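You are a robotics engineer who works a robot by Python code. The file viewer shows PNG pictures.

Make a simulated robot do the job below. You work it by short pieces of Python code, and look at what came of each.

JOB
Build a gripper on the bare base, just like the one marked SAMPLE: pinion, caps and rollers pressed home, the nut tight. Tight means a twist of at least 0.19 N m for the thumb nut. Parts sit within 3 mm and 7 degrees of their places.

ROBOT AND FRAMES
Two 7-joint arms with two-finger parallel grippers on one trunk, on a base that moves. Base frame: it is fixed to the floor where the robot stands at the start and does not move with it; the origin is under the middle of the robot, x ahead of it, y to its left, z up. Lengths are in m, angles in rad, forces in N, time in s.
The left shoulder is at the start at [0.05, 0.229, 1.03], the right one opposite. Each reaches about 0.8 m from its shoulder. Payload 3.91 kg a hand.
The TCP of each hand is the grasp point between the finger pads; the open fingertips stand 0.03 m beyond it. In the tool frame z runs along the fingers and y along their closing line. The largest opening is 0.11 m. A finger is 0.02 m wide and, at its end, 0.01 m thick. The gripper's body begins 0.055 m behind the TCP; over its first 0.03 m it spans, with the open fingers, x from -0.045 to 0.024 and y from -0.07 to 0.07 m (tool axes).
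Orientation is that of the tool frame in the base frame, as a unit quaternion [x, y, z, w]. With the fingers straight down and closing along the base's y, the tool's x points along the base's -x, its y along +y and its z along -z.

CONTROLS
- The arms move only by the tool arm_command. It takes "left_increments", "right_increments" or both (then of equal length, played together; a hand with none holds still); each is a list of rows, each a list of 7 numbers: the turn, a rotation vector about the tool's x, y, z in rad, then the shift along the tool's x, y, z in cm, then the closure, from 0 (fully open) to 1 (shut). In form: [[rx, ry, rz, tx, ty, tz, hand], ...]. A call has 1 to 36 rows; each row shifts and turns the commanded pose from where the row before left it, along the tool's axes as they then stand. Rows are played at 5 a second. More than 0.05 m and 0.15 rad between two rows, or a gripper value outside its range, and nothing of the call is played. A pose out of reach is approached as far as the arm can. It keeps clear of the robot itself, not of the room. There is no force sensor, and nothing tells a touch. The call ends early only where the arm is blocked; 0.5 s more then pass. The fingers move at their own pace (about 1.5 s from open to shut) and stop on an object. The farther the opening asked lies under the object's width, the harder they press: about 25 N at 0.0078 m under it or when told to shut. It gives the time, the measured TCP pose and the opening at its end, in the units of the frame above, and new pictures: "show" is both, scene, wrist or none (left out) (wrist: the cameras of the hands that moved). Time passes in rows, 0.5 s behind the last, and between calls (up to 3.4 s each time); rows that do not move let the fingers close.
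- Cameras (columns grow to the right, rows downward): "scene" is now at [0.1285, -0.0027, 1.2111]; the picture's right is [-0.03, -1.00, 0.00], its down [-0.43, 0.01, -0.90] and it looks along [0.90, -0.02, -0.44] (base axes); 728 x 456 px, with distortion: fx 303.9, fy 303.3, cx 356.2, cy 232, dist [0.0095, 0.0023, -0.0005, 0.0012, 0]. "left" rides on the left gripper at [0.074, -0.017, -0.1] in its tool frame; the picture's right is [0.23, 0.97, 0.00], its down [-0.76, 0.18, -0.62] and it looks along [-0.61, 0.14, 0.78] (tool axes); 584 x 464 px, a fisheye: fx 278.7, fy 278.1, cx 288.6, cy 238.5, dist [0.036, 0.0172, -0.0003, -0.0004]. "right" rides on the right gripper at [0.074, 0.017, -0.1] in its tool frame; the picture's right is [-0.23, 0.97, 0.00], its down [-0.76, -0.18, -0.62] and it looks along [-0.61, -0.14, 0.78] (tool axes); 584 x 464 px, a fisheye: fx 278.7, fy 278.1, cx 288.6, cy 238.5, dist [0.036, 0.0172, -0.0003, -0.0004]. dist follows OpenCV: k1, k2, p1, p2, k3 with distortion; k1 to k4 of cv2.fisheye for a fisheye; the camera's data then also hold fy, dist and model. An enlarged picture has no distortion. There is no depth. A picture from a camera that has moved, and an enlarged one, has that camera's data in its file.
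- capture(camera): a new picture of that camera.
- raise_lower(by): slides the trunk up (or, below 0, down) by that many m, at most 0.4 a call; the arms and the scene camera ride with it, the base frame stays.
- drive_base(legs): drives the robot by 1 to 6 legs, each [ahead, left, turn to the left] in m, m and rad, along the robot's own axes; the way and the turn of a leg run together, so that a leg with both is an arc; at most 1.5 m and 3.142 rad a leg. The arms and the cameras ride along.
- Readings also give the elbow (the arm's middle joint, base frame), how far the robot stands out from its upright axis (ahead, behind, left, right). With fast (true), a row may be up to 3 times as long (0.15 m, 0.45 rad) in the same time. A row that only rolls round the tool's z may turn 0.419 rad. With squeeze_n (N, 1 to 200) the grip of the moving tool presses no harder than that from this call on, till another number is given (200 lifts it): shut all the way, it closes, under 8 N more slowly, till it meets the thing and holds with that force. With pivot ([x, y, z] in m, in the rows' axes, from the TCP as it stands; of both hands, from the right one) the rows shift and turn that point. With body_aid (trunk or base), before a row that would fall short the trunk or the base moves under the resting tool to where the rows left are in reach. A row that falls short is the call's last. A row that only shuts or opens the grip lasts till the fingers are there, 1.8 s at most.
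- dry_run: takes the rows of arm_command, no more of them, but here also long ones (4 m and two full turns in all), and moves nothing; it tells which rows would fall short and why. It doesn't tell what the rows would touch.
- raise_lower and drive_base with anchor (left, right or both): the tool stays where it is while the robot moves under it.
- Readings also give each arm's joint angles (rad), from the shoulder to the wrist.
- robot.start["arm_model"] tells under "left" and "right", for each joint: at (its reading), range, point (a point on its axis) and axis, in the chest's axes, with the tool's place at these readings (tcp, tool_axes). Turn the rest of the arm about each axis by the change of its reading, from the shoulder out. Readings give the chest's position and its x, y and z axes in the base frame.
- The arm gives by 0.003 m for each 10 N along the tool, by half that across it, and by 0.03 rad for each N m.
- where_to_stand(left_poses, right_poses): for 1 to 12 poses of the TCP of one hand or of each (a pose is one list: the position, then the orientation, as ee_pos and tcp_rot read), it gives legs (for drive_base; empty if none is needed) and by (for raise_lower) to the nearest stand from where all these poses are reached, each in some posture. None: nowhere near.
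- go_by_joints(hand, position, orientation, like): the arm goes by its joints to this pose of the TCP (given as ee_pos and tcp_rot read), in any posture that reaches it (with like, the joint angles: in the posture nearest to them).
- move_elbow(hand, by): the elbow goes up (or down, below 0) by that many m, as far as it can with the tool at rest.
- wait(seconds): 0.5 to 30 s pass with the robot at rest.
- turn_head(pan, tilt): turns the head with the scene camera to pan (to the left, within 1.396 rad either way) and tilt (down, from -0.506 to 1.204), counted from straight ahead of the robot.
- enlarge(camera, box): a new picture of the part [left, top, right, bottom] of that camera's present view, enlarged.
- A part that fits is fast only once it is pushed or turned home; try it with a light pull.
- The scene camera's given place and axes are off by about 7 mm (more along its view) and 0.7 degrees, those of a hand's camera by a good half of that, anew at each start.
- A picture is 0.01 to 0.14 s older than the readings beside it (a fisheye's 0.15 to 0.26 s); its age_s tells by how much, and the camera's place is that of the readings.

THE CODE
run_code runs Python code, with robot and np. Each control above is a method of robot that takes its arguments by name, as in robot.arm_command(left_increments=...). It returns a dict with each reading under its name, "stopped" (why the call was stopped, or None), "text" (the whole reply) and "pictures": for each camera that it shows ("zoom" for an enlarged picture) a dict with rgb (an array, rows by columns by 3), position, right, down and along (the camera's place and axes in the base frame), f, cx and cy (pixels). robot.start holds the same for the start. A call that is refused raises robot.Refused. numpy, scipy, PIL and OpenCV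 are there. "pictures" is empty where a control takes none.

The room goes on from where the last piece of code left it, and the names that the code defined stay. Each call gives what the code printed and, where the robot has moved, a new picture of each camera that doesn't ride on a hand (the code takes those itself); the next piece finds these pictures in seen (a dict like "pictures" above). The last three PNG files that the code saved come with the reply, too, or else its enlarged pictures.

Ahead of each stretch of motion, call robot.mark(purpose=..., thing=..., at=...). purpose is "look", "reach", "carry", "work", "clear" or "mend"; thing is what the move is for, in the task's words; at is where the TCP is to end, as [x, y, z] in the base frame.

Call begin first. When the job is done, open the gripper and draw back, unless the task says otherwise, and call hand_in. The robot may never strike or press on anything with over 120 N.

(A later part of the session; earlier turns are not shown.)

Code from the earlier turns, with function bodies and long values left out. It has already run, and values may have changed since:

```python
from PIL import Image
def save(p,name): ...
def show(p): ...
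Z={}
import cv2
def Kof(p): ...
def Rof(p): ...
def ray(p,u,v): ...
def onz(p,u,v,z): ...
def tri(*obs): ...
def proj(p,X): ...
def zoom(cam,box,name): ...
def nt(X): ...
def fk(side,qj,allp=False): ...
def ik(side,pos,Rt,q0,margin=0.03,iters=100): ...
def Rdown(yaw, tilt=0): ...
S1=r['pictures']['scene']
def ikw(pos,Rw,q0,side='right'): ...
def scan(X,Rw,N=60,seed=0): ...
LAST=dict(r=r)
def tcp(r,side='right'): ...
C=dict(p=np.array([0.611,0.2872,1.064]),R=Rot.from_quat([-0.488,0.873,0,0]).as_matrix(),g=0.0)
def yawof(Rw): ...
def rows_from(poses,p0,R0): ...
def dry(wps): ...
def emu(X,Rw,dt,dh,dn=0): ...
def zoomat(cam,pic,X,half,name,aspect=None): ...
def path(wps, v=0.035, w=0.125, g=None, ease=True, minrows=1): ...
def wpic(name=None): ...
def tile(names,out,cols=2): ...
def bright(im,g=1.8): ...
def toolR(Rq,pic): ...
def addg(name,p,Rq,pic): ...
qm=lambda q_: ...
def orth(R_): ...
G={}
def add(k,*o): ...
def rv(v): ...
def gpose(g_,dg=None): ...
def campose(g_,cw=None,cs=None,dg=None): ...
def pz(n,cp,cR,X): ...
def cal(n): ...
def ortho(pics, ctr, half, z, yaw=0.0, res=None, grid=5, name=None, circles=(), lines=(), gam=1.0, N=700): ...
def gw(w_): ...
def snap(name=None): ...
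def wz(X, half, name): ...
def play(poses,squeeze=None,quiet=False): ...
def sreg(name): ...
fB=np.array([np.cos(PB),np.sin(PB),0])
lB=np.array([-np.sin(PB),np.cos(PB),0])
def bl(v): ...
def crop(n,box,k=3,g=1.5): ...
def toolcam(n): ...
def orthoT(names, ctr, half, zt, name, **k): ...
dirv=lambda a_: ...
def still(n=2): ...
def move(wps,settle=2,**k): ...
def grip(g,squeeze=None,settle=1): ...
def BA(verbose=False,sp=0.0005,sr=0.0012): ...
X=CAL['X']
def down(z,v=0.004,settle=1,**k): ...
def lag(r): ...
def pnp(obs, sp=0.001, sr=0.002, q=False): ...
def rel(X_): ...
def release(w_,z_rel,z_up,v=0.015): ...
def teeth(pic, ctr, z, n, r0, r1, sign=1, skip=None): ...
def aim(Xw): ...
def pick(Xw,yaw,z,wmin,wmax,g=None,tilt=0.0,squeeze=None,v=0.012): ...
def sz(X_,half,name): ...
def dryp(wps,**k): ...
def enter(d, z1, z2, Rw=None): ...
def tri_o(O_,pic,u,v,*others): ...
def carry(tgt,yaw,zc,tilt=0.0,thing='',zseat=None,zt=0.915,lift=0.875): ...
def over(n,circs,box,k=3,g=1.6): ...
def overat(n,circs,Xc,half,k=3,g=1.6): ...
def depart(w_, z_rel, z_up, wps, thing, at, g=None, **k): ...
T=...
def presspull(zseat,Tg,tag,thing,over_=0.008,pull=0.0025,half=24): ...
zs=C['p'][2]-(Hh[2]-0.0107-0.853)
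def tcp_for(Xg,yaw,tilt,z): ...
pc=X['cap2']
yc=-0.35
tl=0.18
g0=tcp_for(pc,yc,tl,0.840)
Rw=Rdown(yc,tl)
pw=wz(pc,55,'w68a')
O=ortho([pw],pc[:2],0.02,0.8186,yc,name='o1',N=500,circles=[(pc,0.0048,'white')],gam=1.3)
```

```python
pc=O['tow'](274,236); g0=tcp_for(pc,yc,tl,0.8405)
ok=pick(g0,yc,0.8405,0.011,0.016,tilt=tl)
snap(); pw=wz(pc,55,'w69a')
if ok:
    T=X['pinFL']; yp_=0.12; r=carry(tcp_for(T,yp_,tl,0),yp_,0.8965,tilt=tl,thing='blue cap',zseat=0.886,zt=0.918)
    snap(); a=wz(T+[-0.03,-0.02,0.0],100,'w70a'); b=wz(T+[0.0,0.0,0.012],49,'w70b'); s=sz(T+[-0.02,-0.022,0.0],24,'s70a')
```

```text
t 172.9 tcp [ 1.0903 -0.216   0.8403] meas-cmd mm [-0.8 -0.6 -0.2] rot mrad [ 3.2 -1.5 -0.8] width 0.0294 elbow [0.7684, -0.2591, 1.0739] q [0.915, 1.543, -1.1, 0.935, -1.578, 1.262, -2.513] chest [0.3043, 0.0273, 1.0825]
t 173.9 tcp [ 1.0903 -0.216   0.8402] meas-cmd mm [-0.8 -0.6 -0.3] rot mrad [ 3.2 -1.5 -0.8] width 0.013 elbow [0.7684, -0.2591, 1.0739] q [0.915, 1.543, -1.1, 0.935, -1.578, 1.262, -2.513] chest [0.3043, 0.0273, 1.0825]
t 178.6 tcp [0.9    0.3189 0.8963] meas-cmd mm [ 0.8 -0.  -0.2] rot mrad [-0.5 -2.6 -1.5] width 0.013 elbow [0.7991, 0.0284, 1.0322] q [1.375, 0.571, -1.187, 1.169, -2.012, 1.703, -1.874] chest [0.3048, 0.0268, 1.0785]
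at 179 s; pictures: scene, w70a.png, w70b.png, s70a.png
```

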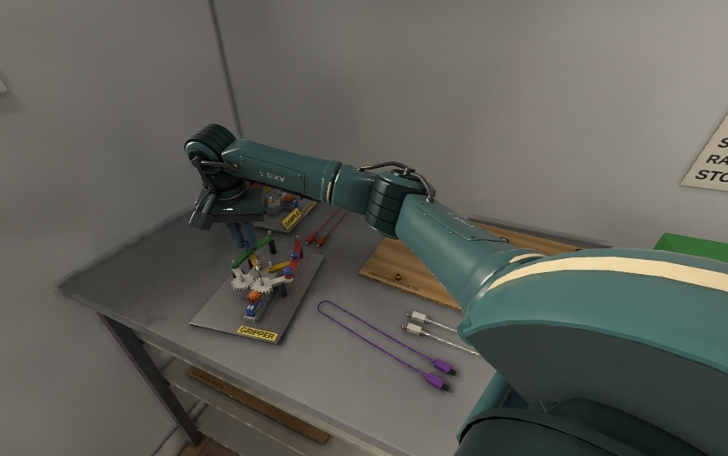

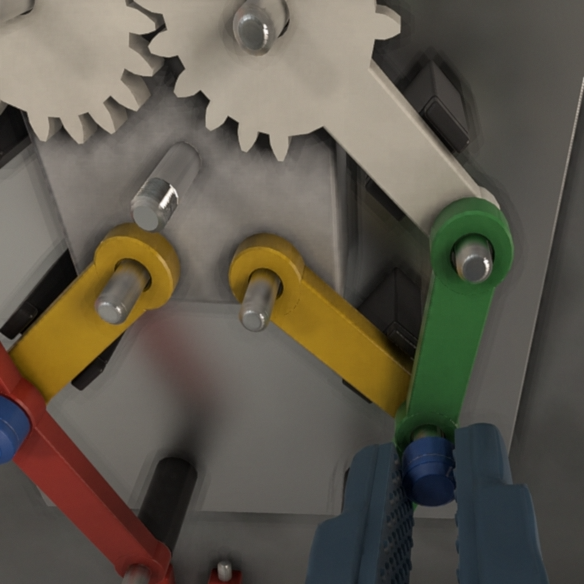

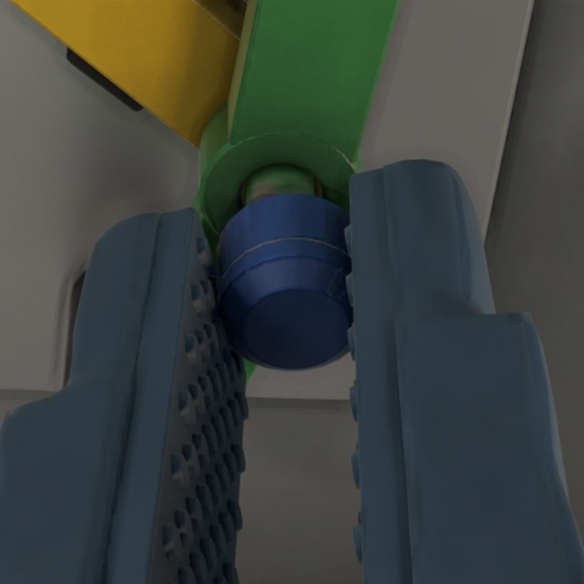

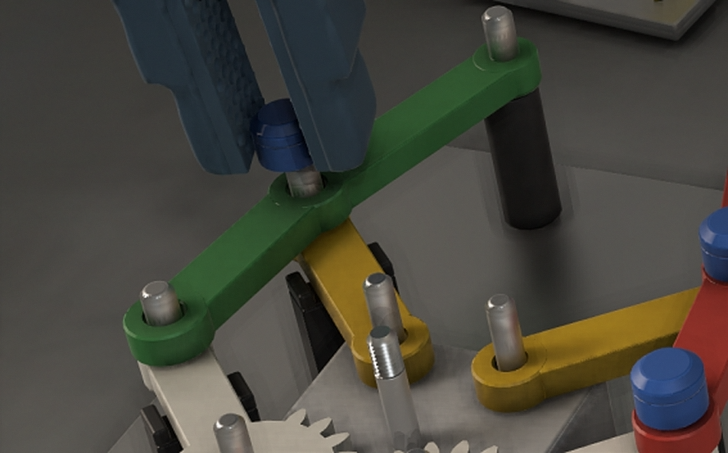

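```python
pnp([('w70a','FLt',253,321),('w70a','FRt',109,313),('w70a','STt',146,217),('w70a','RLt',252,33)],sp=0.0015)
pnp([('s70a','RLt',229,421),('s70a','STt',380,333),('s70a','FRt',498,301),('s70a','FLt',376,280)])
a=cal('w70a'); b=cal('w70b'); s=cal('s70a'); tp,tR=gpose(LAST['g'])
print('pinRL',rel(onz(a,475,266,0.8595)),rel(onz(s,156,289,0.8595)),rel(X['pinRL']))
Hh,e=tri((b,291,325),(s,283,114)); d=Hh-T; print('cap',bl(d),e,tp[2]-Hh[2])
for zt in [0.021,0.0217,0.0224]: print(zt,bl(onz(b,291,325,tp[2]-zt)-T))
cs=[(Hh,0.0048,'yellow'),(Hh-[0,0,0.0107],0.007,'yellow'),(np.r_[T[:2],0.853],0.003,'white'),(np.r_[T[:2],0.853],0.008,'white')]
tile([overat('w70b',cs,Hh-[0,0,0.008],130,2,2.0),overat('s70a',cs,Hh-[0,0,0.01],87,3,2.0)],'t1.png')
```

```text
pnp w72 [-0.6  0.6 -0.7  0.1  0.1  0.4] res [-0.  -0.3  0.3 -0.2  0.3  0.7 -0.4 -0.4]
pnp S_w72 [-0.2 -0.2  0.1 -0.2  0.4  0.1] res [-2.  -0.4  1.5  1.2  0.6 -0.4  0.  -0.4]
pinRL [ 33.1  58.1 859.5] [ 33.9  58.  859.5] [ 33.3  58.4 859.6]
cap [ 0.4107  0.1801 13.7803] [0.01, 0.01] 0.022537949008371805
0.021 [-0.9808  0.0379 15.3182]
0.0217 [-0.3426  0.1021 14.6182]
0.0224 [ 0.2956  0.1662 13.9182]
at 179 s; pictures: t1.png
```

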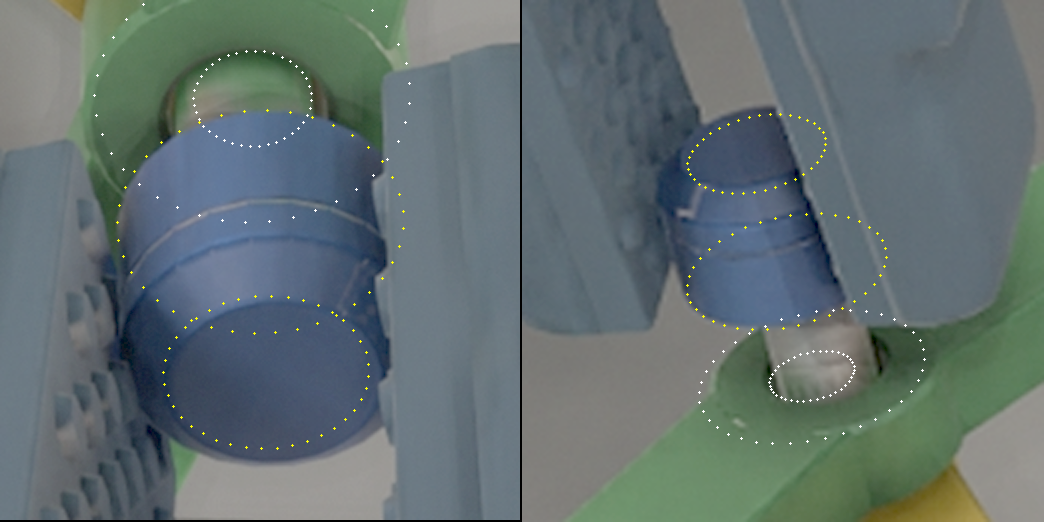

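```python
Hh,e=tri((b,291,326.5),(s,281.5,111.8)); T=T+0.001*fB-0.00005*lB; d=Hh-T; print('cap',bl(d),e,tp[2]-Hh[2])
zs=C['p'][2]-(Hh[2]-0.0107-0.853); print(zs)
ok=enter(d,C['p'][2]-0.002,zs+0.003)
if ok: presspull(zs,T,'c3','blue cap',pull=0.003)
else: snap(); wz(T+[0.0,0.0,0.012],49,'w71b'); sz(T,24,'s71a')
```

```text
cap [-1.0751  0.1508 14.642 ] [0.08, 0.08] 0.02167618390905246
0.8862598100417477
t 179.6 tcp [0.9009 0.3195 0.8885] meas-cmd mm [ 0.6  0.9 -0.8] rot mrad [-0.5 -2.6 -1.5] width 0.013 elbow [0.7992, 0.0233, 1.0292] q [1.363, 0.571, -1.192, 1.166, -2.018, 1.689, -1.874] chest [0.3047, 0.0269, 1.0785]
t 180.9 tcp [0.9004 0.3186 0.8862] meas-cmd mm [0.1 0.  7.9] rot mrad [ 7.6 -8.1  1.2] width 0.0131 elbow [0.7982, 0.0254, 1.0273] q [1.356, 0.574, -1.194, 1.171, -2.023, 1.676, -1.871] chest [0.303, 0.0276, 1.0791]
t 182.0 tcp [0.9014 0.3183 0.8875] meas-cmd mm [ 1.1 -0.3 -1.8] rot mrad [-0.4 -0.6 -3.5] width 0.013 elbow [0.7995, 0.0247, 1.0282] q [1.363, 0.574, -1.192, 1.166, -2.012, 1.686, -1.874] chest [0.3038, 0.0275, 1.0784]
at 182 s; pictures: scene, c3pw.png, c3q.png, t1.png
```

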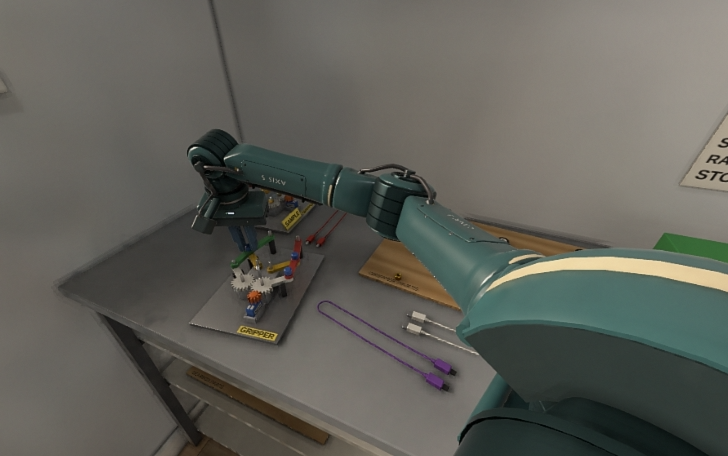

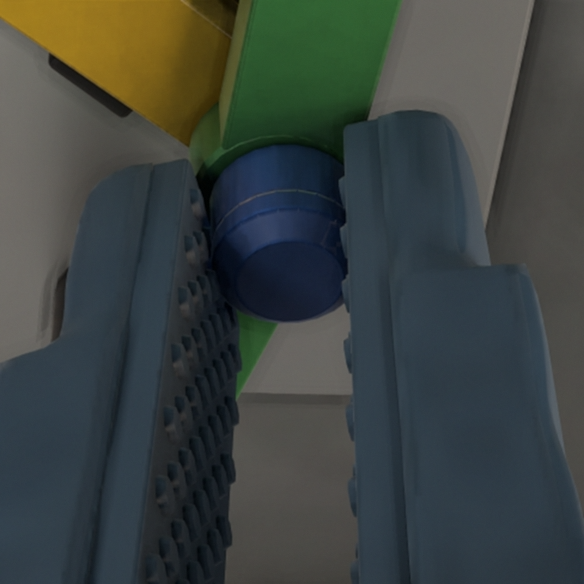

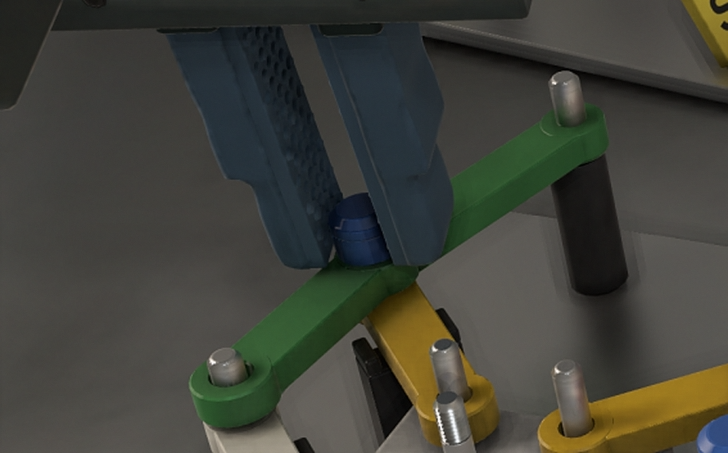

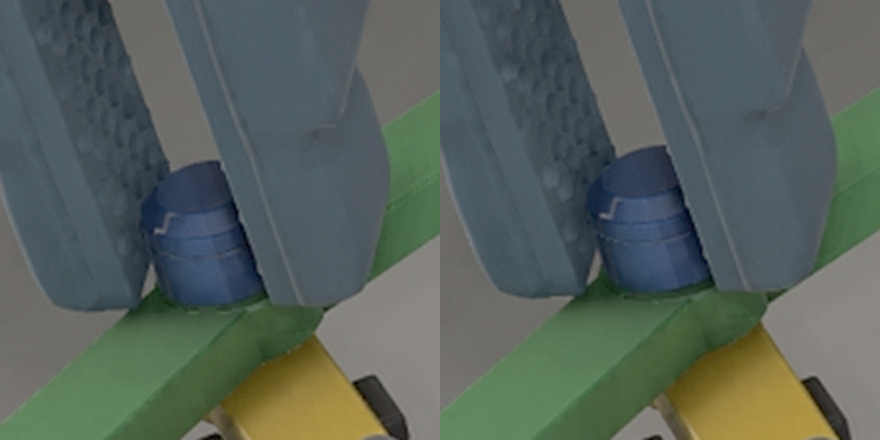

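```python
r=down(zs-0.001,v=0.004,settle=0)
robot.mark(purpose='clear',thing='blue cap',at=[C['p'][0],C['p'][1],0.912])
pc=X['cap1']; yc=-0.2; tl=0.21; g0=tcp_for(pc,yc,tl,0.8405); Rw=Rdown(yc,tl)
r=depart(0.026,zs+0.0003,0.912,[([0.94,0.25,0.918],Rdown(0.05,0.18)),(g0+[-0.015,0.025,0.045],Rw),(g0+[0,0,0.022],Rw)],'blue cap',g0,g=gw(0.03))
snap(); pw=wz(pc,55,'w74a'); s=sz([0.86,0.275,0.85],30,'s74a')
O=ortho([pw],pc[:2],0.02,0.8186,yc,name='o1',N=500,circles=[(pc,0.0048,'white')],gam=1.3)
```

```text
t 182.6 tcp [0.9012 0.318  0.8854] meas-cmd mm [ 0.9 -0.6  0.1] rot mrad [-0.5 -2.6 -1.5] width 0.013 elbow [0.7995, 0.0247, 1.0282] q [1.36, 0.572, -1.194, 1.166, -2.014, 1.682, -1.874] chest [0.3037, 0.0274, 1.0785]
t 187.5 tcp [ 1.1357 -0.0621  0.8624] meas-cmd mm [-1.2  1.  -0.1] rot mrad [-4.8  3.1  0.1] width 0.0294 elbow [0.8138, -0.1486, 1.0468] q [1.276, 1.145, -1.112, 0.689, -1.913, 1.426, -2.548] chest [0.3038, 0.0275, 1.0784]
at 188 s; pictures: scene, w74a.png, s74a.png, o1.png
```

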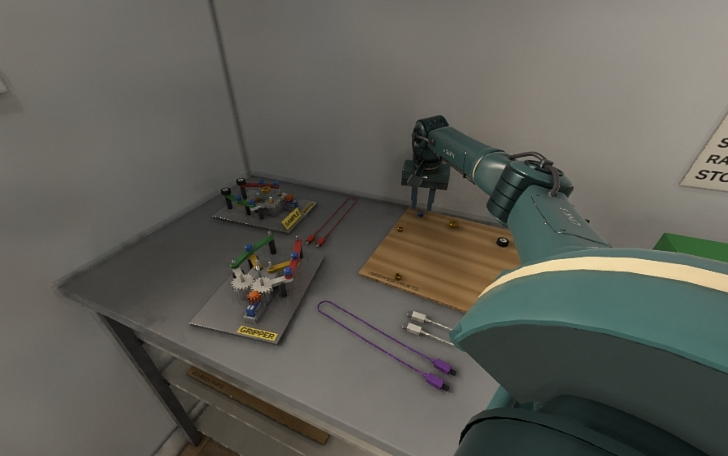

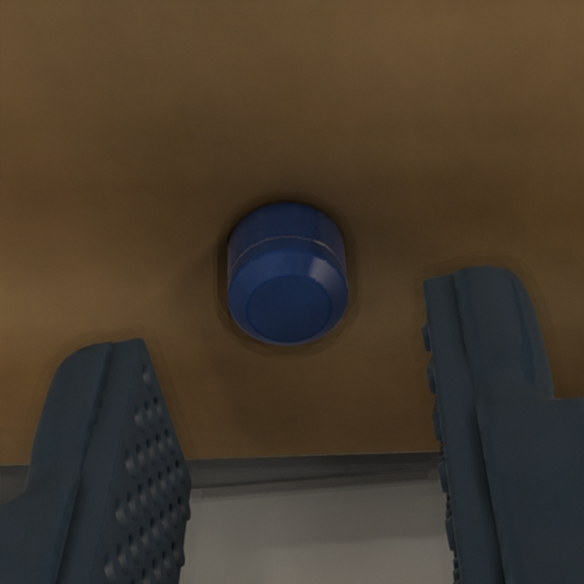

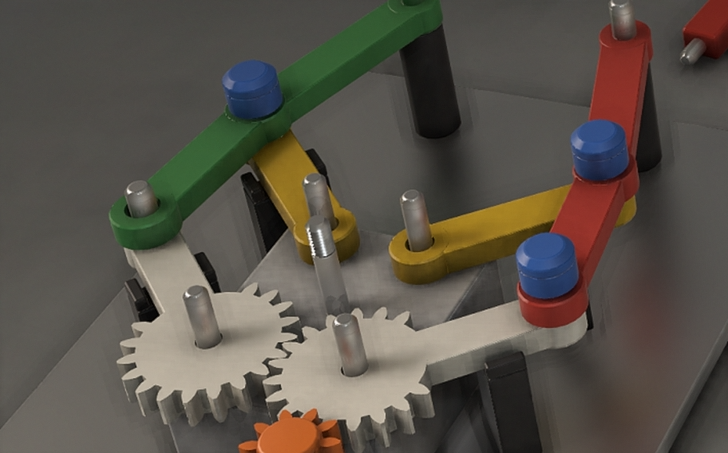

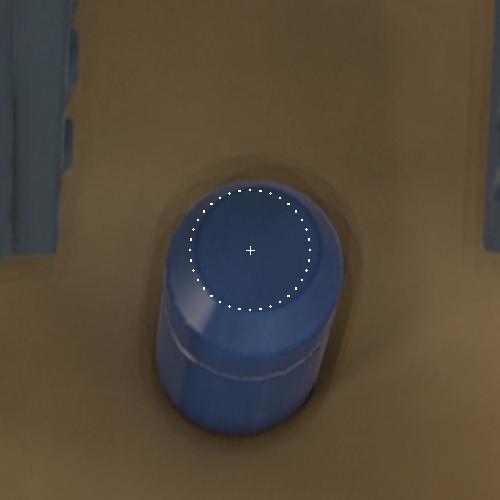

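```python
pnp([('s74a','RRt',344,320),('s74a','STt',318,223),('s74a','FRt',412,196),('s74a','RLt',195,292),('s74a','FLt',314,179)])
Pn=onz(cal('s74a'),137,188,0.8595); print(rel(Pn),rel(X['pinRL'])); X['pinRL']=(Pn+X['pinRL'])/2
pc=O['tow'](257,248); g0=tcp_for(pc,yc,tl,0.8407)
ok=pick(g0,yc,0.8407,0.011,0.016,tilt=tl)
snap(); pw=wz(pc,55,'w75a')
if ok:
    T=X['pinRL']; yp_=0.22; r=carry(tcp_for(T,yp_,tl,0),yp_,0.8965,tilt=tl,thing='blue cap',zseat=0.886,zt=0.92)
    snap(); a=wz(T+[-0.015,-0.03,0.0],100,'w76a'); b=wz(T+[0.0,0.0,0.012],49,'w76b'); s=sz(T+[0.0,-0.03,0.0],24,'s76a')
```

```text
pnp S_w75 [ 0.2 -0.1 -0.1 -0.4  0.1  0.7] res [ 0.5 -0.1  0.2 -0.1 -0.1  0.  -0.4 -0.  -0.2  0.3]
[ 33.3  57.9 859.5] [ 33.3  58.4 859.6]
t 188.3 tcp [ 1.1372 -0.0662  0.8408] meas-cmd mm [-1.  -1.5  0.1] rot mrad [-5.   1.2  0.1] width 0.0294 elbow [0.8142, -0.1478, 1.0381] q [1.232, 1.129, -1.112, 0.656, -1.894, 1.374, -2.56] chest [0.3038, 0.0274, 1.0784]
t 189.3 tcp [ 1.1372 -0.0661  0.8407] meas-cmd mm [-1.  -1.4  0. ] rot mrad [-5.   1.2  0.1] width 0.0137 elbow [0.8142, -0.1478, 1.0381] q [1.232, 1.129, -1.112, 0.656, -1.894, 1.374, -2.56] chest [0.3038, 0.0275, 1.0784]
t 193.2 tcp [0.8558 0.3334 0.8944] meas-cmd mm [ 1.1  1.2 -2.1] rot mrad [-3.6  4.1  1.3] width 0.0137 elbow [0.7974, 0.0289, 1.0303] q [1.363, 0.56, -1.213, 1.309, -2.011, 1.712, -1.827] chest [0.3037, 0.0275, 1.0784]
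at 193 s; pictures: scene, w76a.png, w76b.png, s76a.png
```

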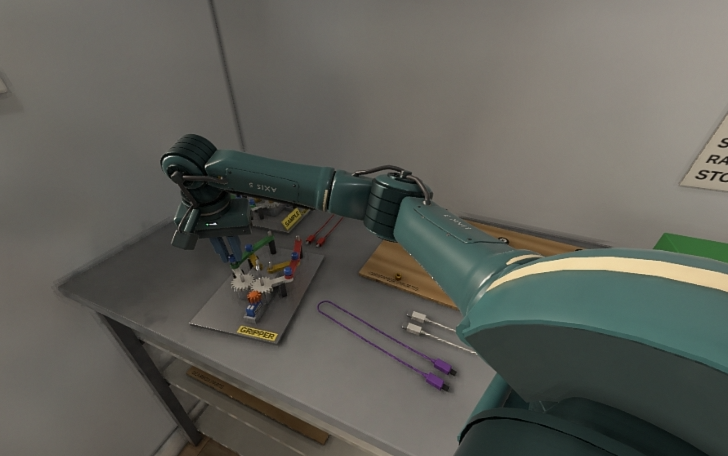

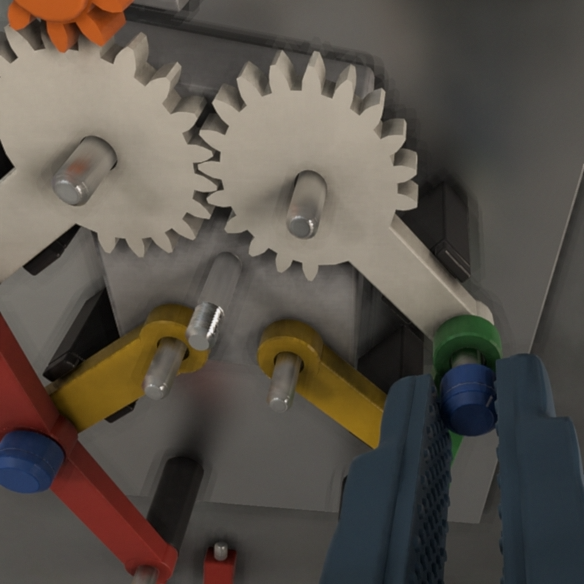

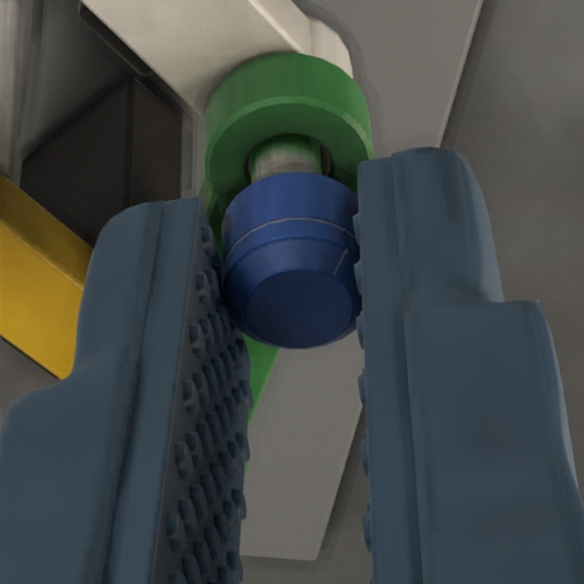

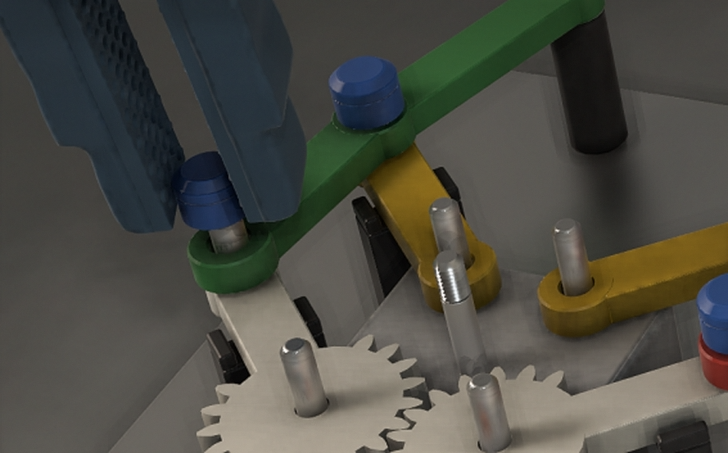

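```python
pnp([('w76a','FLt',278,406),('w76a','FRt',153,392),('w76a','STt',198,342),('w76a','RLt',301,228),('w76a','RRt',67,193)],sp=0.0015)
pnp([('s76a','RLt',295,345),('s76a','STt',447,258),('s76a','FRt',566,226),('s76a','FLt',442,205),('s76a','RRt',482,381)])
a=cal('w76a'); b=cal('w76b'); s=cal('s76a'); tp,tR=gpose(LAST['g'])
Hh,e=tri((b,298,307),(s,206,166)); d=Hh-T; print('cap',bl(d),e,tp[2]-Hh[2])
cs=[(Hh,0.0048,'yellow'),(Hh-[0,0,0.0107],0.007,'yellow'),(np.r_[T[:2],0.853],0.0035,'white')]
tile([overat('w76b',cs,Hh-[0,0,0.008],130,2,2.0),overat('s76a',cs,Hh-[0,0,0.01],87,3,2.0)],'t1.png')
```

```text
pnp w77 [ 0.4 -0.5 -0.3 -0.1  0.4  0.8] res [ 0.4 -0.7  0.5  0.3  0.6 -0.4 -0.4  0.4 -0.8  0.3]
pnp S_w77 [-0.   0.  -0.1 -0.4  0.3  0.3] res [-1.2  0.5  1.4  1.  -0.4 -0.5  0.9 -0.5 -0.7 -0.5]
cap [ 0.2106  0.2109 12.8364] [0.09, 0.09] 0.02177363881296246
at 193 s; pictures: t1.png
```

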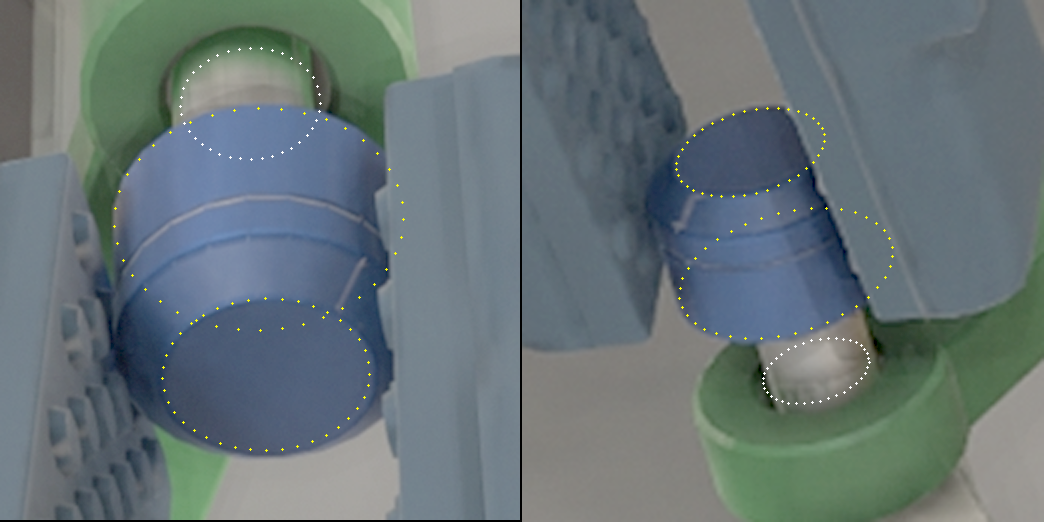

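```python
d=0.0001*fB+0.0005*lB
zs=C['p'][2]-(Hh[2]-0.0107-0.853); print(zs)
ok=enter(d,C['p'][2]-0.001,zs+0.003)
if ok: presspull(zs,T,'c4','blue cap',pull=0.002,over_=0.009)
else: snap(); wz(T+[0.0,0.0,0.012],49,'w77b'); sz(T,24,'s77a')
```

```text
0.8878376141705896
t 194.1 tcp [0.8554 0.3324 0.8906] meas-cmd mm [ 0.9  0.6 -0.2] rot mrad [-3.6  4.1  1.3] width 0.0137 elbow [0.7967, 0.0295, 1.0265] q [1.358, 0.56, -1.215, 1.312, -2.012, 1.707, -1.822] chest [0.3038, 0.0275, 1.0784]
t 195.4 tcp [0.857  0.3318 0.8862] meas-cmd mm [2.5 0.  7.4] rot mrad [ 5.6 -3.1 -1.7] width 0.0137 elbow [0.7984, 0.0276, 1.023] q [1.347, 0.565, -1.218, 1.318, -2.021, 1.689, -1.819] chest [0.3034, 0.0271, 1.0786]
t 196.5 tcp [0.8548 0.3318 0.8897] meas-cmd mm [ 0.3  0.  -0.1] rot mrad [ 1.6 -1.4 -4.3] width 0.0137 elbow [0.7999, 0.0246, 1.026] q [1.354, 0.567, -1.218, 1.325, -2.016, 1.7, -1.815] chest [0.3046, 0.0286, 1.0786]
at 197 s; pictures: scene, c4pw.png, c4q.png, t1.png
```

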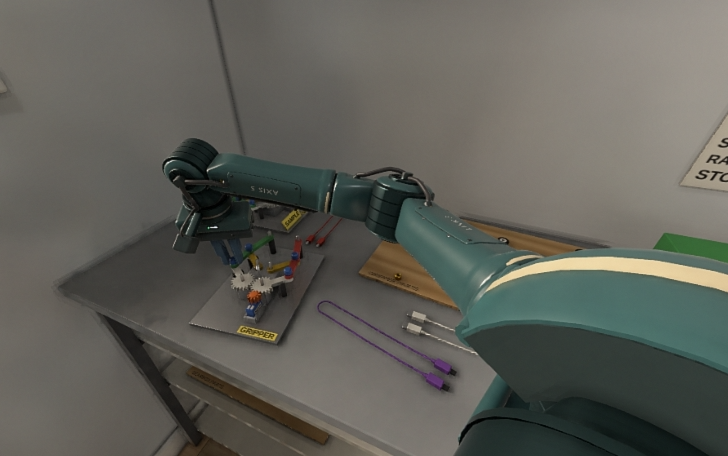

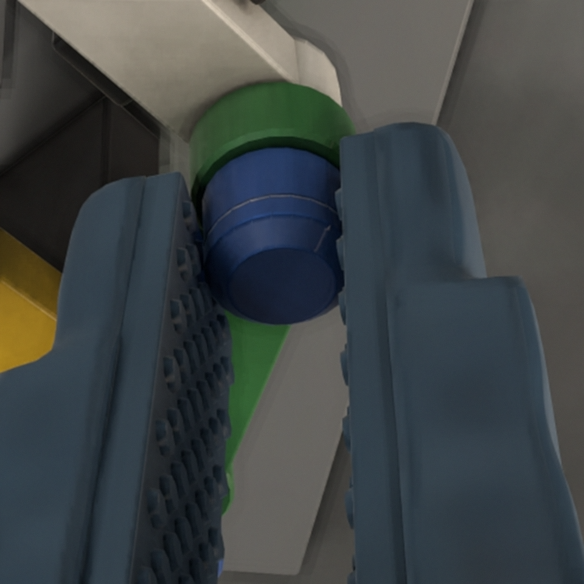

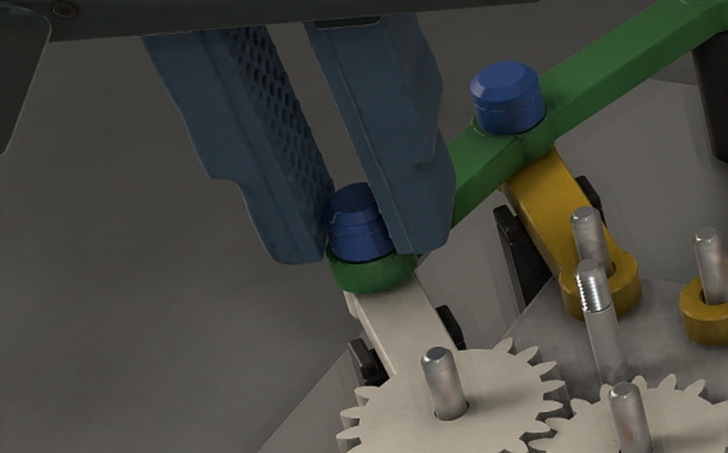

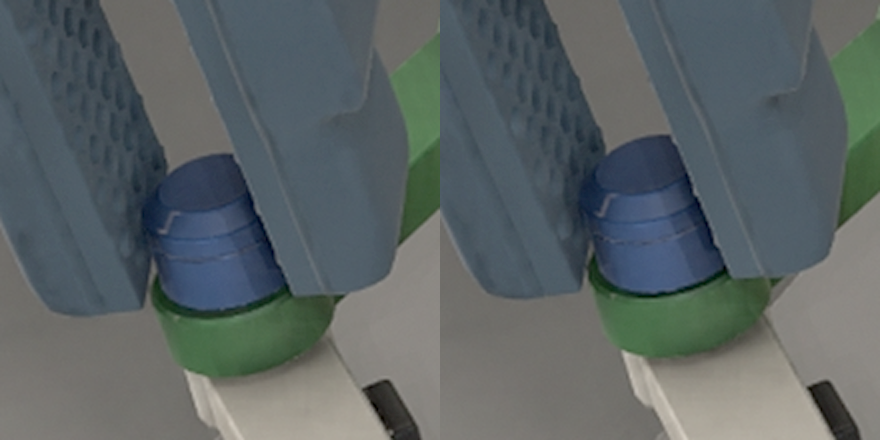

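```python
r=down(0.8852,v=0.004,settle=0)
X['rol1']=onz(cal('sp2'),466,202,0.8185); X['rol2']=onz(cal('parts3'),490,88,0.8185); print(X['rol1'],nt(X['rol1']),X['rol2'],nt(X['rol2']))
Z['S1']=S1; G['S1']='S1'; c1=cal('S1')
im=Z['S1']['rgb'][120:220,220:330]; Image.fromarray(cv2.resize(im,None,fx=6,fy=6,interpolation=cv2.INTER_CUBIC)).save('t1.png')
for uv in [(261,194),(252,170)]: print(uv,nt(onz(c1,*uv,0.801)))
print(nt(onz(cal('parts3'),688,172,0.801)),nt(onz(cal('parts3'),720,245,0.801)),nt(onz(cal('parts3'),583,67,0.808)),nt(onz(cal('parts3'),652,392,0.808)))
```

```text
t 197.1 tcp [0.854  0.3325 0.8871] meas-cmd mm [-0.5  0.7  1.9] rot mrad [ 3.6 -3.4 -1.9] width 0.0137 elbow [0.7996, 0.0276, 1.0276] q [1.351, 0.565, -1.22, 1.323, -2.019, 1.693, -1.815] chest [0.3045, 0.0285, 1.0787]
[ 1.0249 -0.245   0.8185] [1.0458 0.1238 0.8185] [ 0.9885 -0.4029  0.8185] [ 1.0662 -0.0369  0.8185]
(261, 194) [ 0.9158 -0.1195  0.801 ]
(252, 170) [ 1.0983 -0.1275  0.801 ]
[ 0.9732 -0.1076  0.801 ] [ 0.8965 -0.107   0.801 ] [ 1.0992 -0.0811  0.808 ] [ 0.7783 -0.0608  0.808 ]
at 197 s; pictures: scene, t1.png
```

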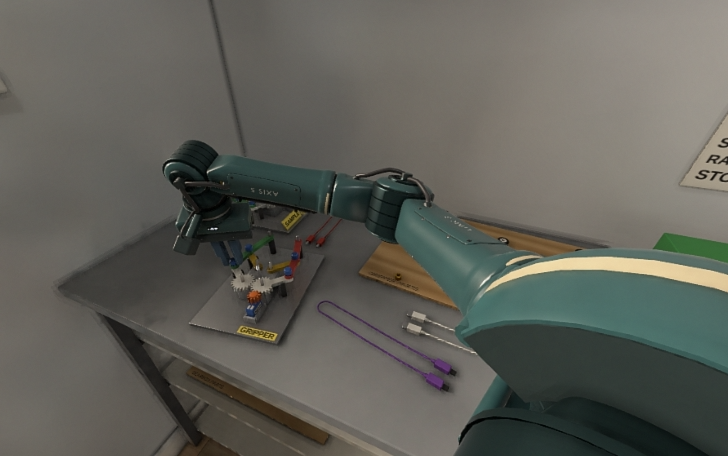

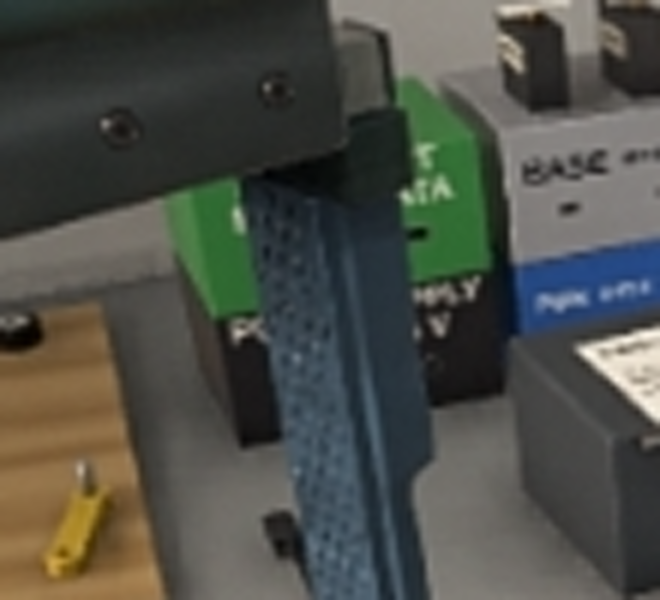

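```python
robot.mark(purpose='clear',thing='blue cap',at=[C['p'][0],C['p'][1],0.914])
pc=X['rol1']; yc=-0.5; g0=np.r_[pc[:2],0.8395]; Rw=Rdown(yc)
r=depart(0.026,0.8868,0.914,[([0.89,0.25,0.92],Rdown(0.1,0.15)),(g0+[-0.01,0.03,0.045],Rw),(g0+[0,0,0.022],Rw)],'roller',g0,g=gw(0.042))
snap(); pw=wz(pc,60,'w80a'); s=sz([0.89,0.265,0.85],38,'s80a')
O=ortho([pw],pc[:2],0.025,0.8185,yc,name='o1',N=500,circles=[(pc,0.012,'white')],gam=1.5)
```

```text
t 203.0 tcp [ 1.0235 -0.2446  0.8604] meas-cmd mm [-1.4  0.4 -1.1] rot mrad [-1.4  2.4 -1.1] width 0.0425 elbow [0.7333, -0.2963, 1.1052] q [0.935, 1.745, -1.215, 1.124, -1.356, 1.374, -2.389] chest [0.3044, 0.0274, 1.0794]
at 203 s; pictures: scene, w80a.png, s80a.png, o1.png
```

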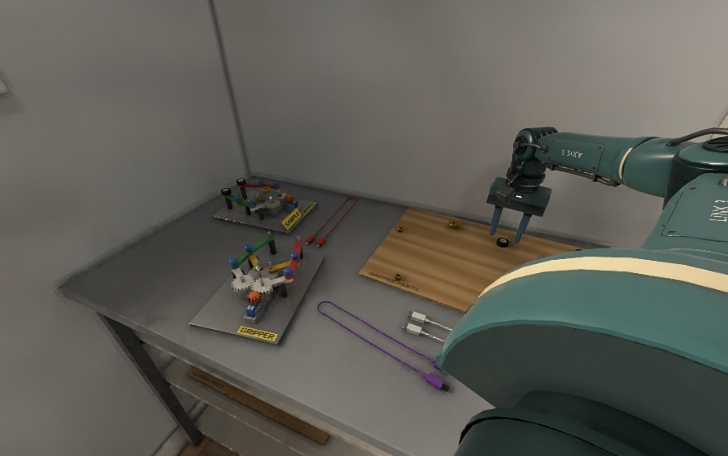

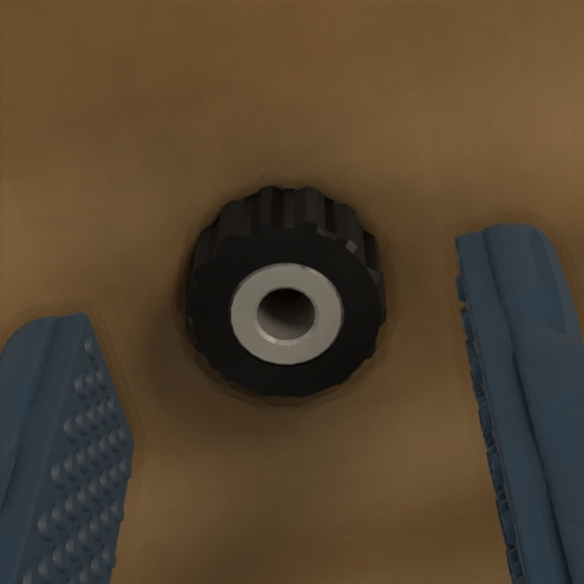

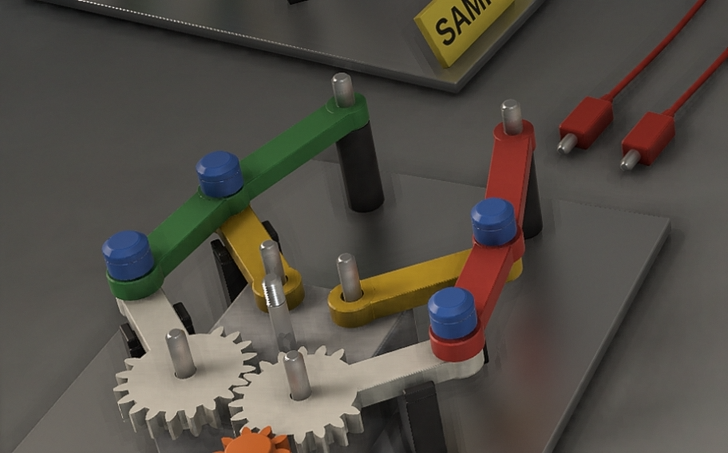

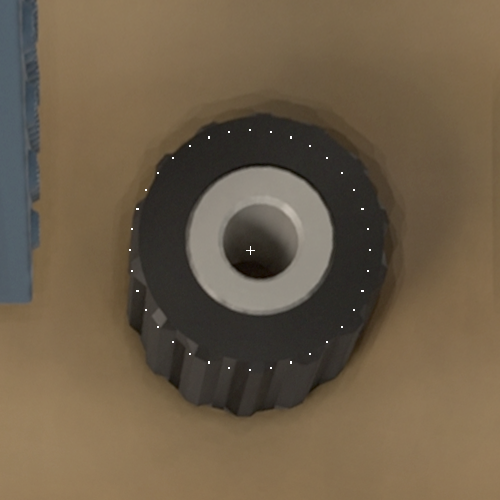

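```python
pnp([('s80a','RRt',293,357),('s80a','STt',272,282),('s80a','FRt',345,259),('s80a','RLt',175,334),('s80a','FLt',267,246)])
s=cal('s80a')
for k,uv,wv in [('tipL',(341,78),(197,365)),('tipR',(510,104),(510,329))]:
    Pn,e=tri((s,*uv),(cal('w56b'),*wv)); print(k,rel(Pn),e,rel(onz(s,*uv,0.865)),rel(X[k])); X[k]=(Pn+onz(s,*uv,0.865))/2
pc=O['tow'](261,240)
ok=pick(pc,yc,0.8395,0.022,0.028)
snap(); pw=wz(pc,60,'w81a')
if ok:
    T=X['tipL']; yp_=-0.25; r=carry(T,yp_,0.9015,thing='roller',zseat=0.885,zt=0.918)
    snap(); a=wz(T+[-0.06,-0.01,-0.005],105,'w82a'); b=wz(T+[0.0,0.0,0.012],52,'w82b'); s=sz(T+[-0.04,-0.012,-0.005],30,'s82a')
```

```text
pnp S_w80 [ 0.1 -0.   0.1 -0.4 -0.1  0.2] res [-0.5  0.1 -0.3 -1.5  0.5  0.3 -0.7  1.   1.2  0. ]
tipL [136.7  33.6 864.3] [0.42, 0.42] [136.   33.5 865. ] [136.7  32.6 865. ]
tipR [136.  -34.  864.9] [0.19, 0.19] [135.8 -33.9 865. ] [136.  -34.2 865. ]
t 203.8 tcp [ 1.0249 -0.2477  0.8388] meas-cmd mm [-1.7 -0.9 -0.7] rot mrad [ 2.4  1.4 -3. ] width 0.0425 elbow [0.7374, -0.2977, 1.1021] q [0.913, 1.723, -1.262, 1.096, -1.323, 1.312, -2.41] chest [0.3044, 0.0273, 1.0794]
t 204.8 tcp [ 1.0248 -0.2475  0.8387] meas-cmd mm [-1.8 -0.7 -0.8] rot mrad [ 2.4  1.4 -3. ] width 0.0247 elbow [0.7374, -0.2977, 1.1021] q [0.913, 1.723, -1.262, 1.098, -1.323, 1.312, -2.41] chest [0.3044, 0.0274, 1.0794]
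t 209.1 tcp [0.9594 0.2895 0.9027] meas-cmd mm [ 2.5 -1.4  1.2] rot mrad [ 3.7 -2.5 -8.6] width 0.0247 elbow [0.796, 0.0416, 1.0467] q [1.421, 0.522, -1.103, 0.77, -1.946, 1.738, -1.826] chest [0.3047, 0.0271, 1.0798]
at 209 s; pictures: scene, w82a.png, w82b.png, s82a.png
```

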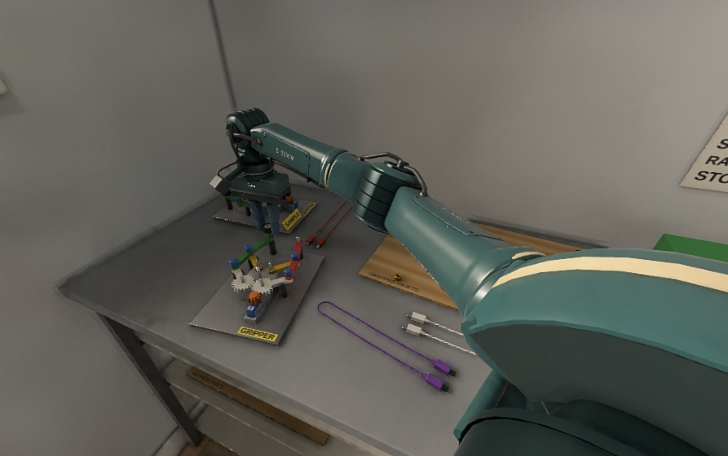

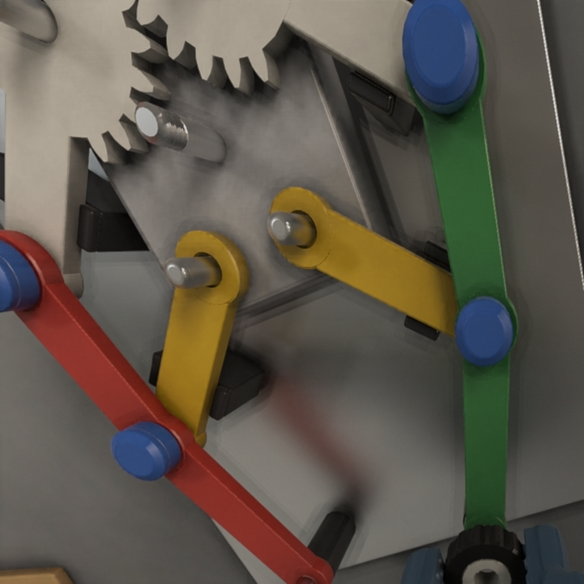

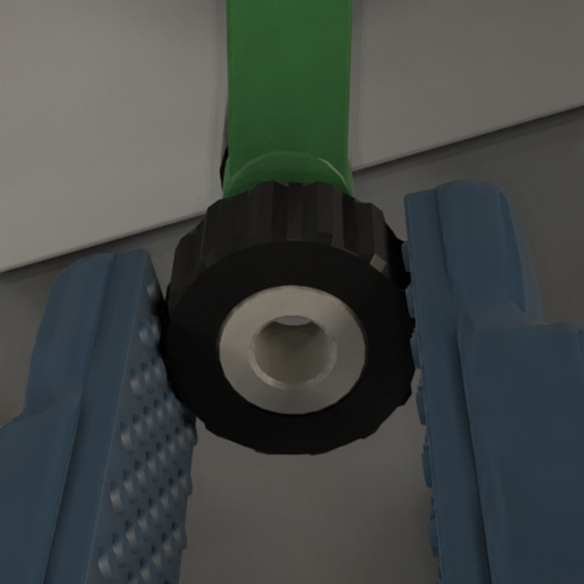

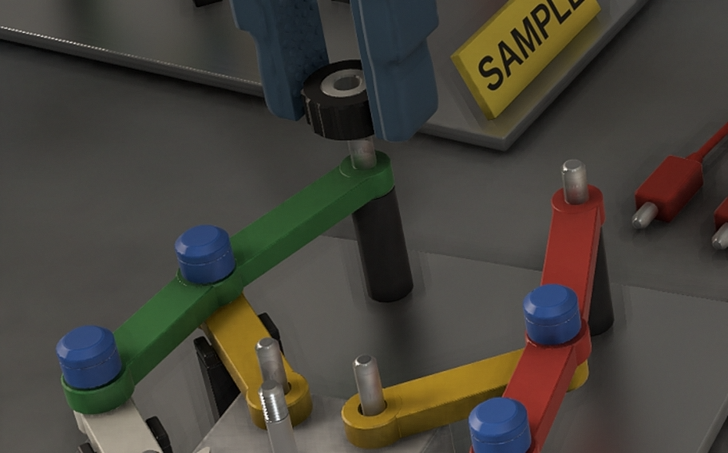

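```python
pnp([('w82a','FLt',278,228),('w82a','FRt',175,273),('w82a','STt',147,122)],sp=0.0015,sr=0.0015)
pnp([('s82a','STt',269,388),('s82a','FRt',363,361),('s82a','FLt',266,344),('s82a','tipR',572,165)])
a=cal('w82a'); b=cal('w82b'); s=cal('s82a'); tp,tR=gpose(LAST['g'])
Hh,e=tri((b,292,350),(s,347,83)); d=Hh-T; print('roller',bl(d),e,tp[2]-Hh[2])
s2=sz(T+[0,0,0.005],14,'s82b')
cs=[(Hh,0.0073,'yellow'),(Hh,0.0044,'yellow'),(np.r_[T[:2],0.853],0.0035,'cyan'),(np.r_[T[:2],0.853],0.0072,'cyan')]
tile([overat('w82b',cs,Hh-[0,0,0.01],170,2,1.6),overat('s82b',cs,Hh-[0,0,0.014],170,2,1.8)],'t1.png')
```

```text
pnp w82 [-0.7  2.  -1.   0.1 -0.1 -0.2] res [ 0.7 -0.7 -0.8 -0.4  0.2  0.7]
pnp S_w82 [ 0.1 -0.2 -0.1 -0.9 -0.2  0.7] res [ 0.7  0.1  0.1  0.2 -0.7  0.3 -0.  -0.6]
roller [ 0.9922  1.0352 16.4221] [0.18, 0.18] 0.020635271210246886
at 209 s; pictures: s82b.png, t1.png
```

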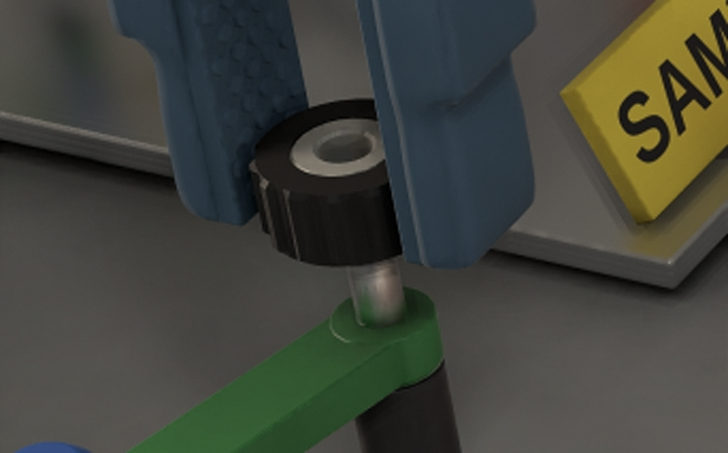

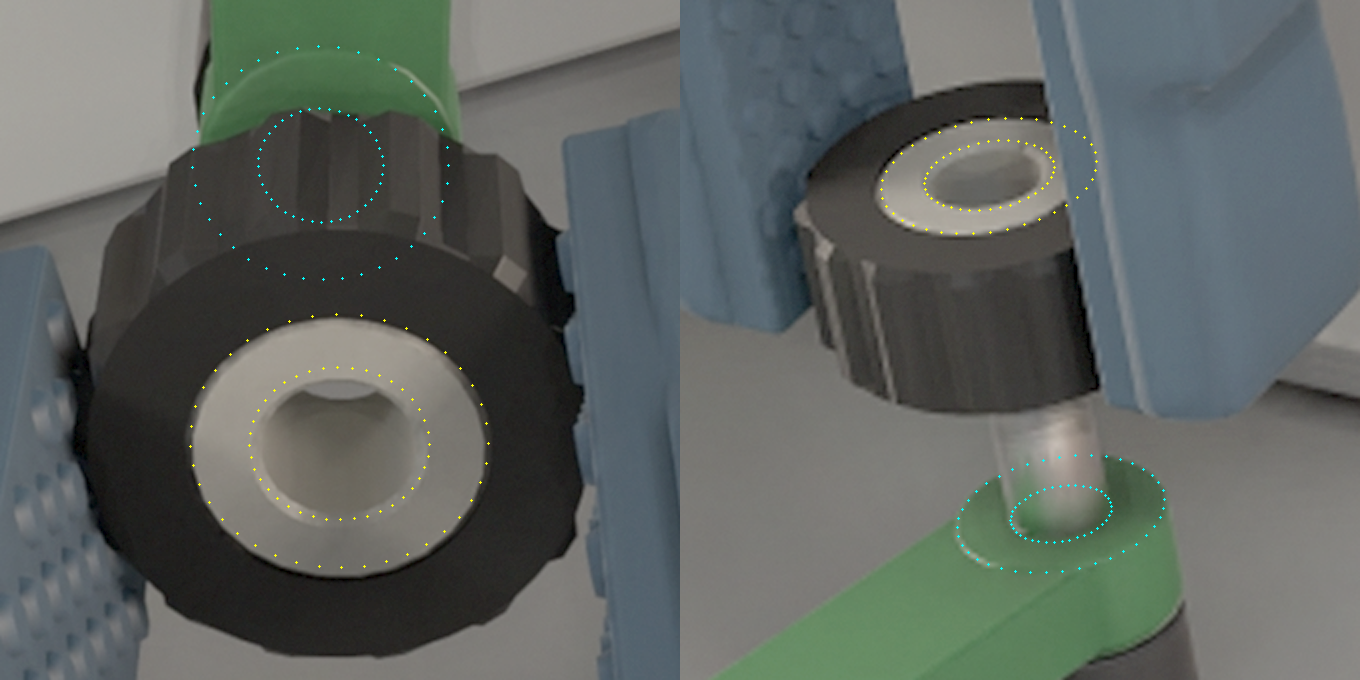

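```python
d=0.0010*fB+0.0008*lB
zs=C['p'][2]-(Hh[2]-0.0105-0.853); print(zs)
ok=enter(d,0.8975,0.892)
if ok:
    r=down(zs+0.002,v=0.003,settle=0); presspull(zs,T,'r1','roller',pull=0.0025,over_=0.009)
else: snap(); wz(T+[0.0,0.0,0.012],52,'w83b'); sz(T,14,'s83a')
```

```text
0.8839410207172588
t 210.2 tcp [0.9569 0.2901 0.8912] meas-cmd mm [ 1.1 -0.2 -0.8] rot mrad [-2.2 -1.7 -4.7] width 0.0247 elbow [0.794, 0.039, 1.0439] q [1.401, 0.524, -1.108, 0.778, -1.946, 1.723, -1.826] chest [0.3048, 0.027, 1.0798]
t 211.0 tcp [0.9555 0.2905 0.8876] meas-cmd mm [-0.3  0.2  1.7] rot mrad [-2.2 -1.7 -4.7] width 0.0247 elbow [0.7971, 0.0384, 1.0366] q [1.393, 0.527, -1.108, 0.784, -1.946, 1.716, -1.82] chest [0.3046, 0.027, 1.0798]
t 212.3 tcp [0.9561 0.2912 0.886 ] meas-cmd mm [ 0.3  0.9 11.1] rot mrad [ 1.7 -2.2 -2.7] width 0.0247 elbow [0.7948, 0.0404, 1.0379] q [1.391, 0.522, -1.11, 0.771, -1.946, 1.707, -1.831] chest [0.3015, 0.0263, 1.0805]
t 213.4 tcp [0.9569 0.2901 0.8862] meas-cmd mm [ 1.1 -0.2 -0.2] rot mrad [-0.2 -2.  -4.7] width 0.0247 elbow [0.7965, 0.0403, 1.0409] q [1.395, 0.522, -1.114, 0.773, -1.944, 1.712, -1.827] chest [0.3048, 0.0273, 1.0792]
at 213 s; pictures: scene, r1pw.png, r1q.png, t1.png
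```

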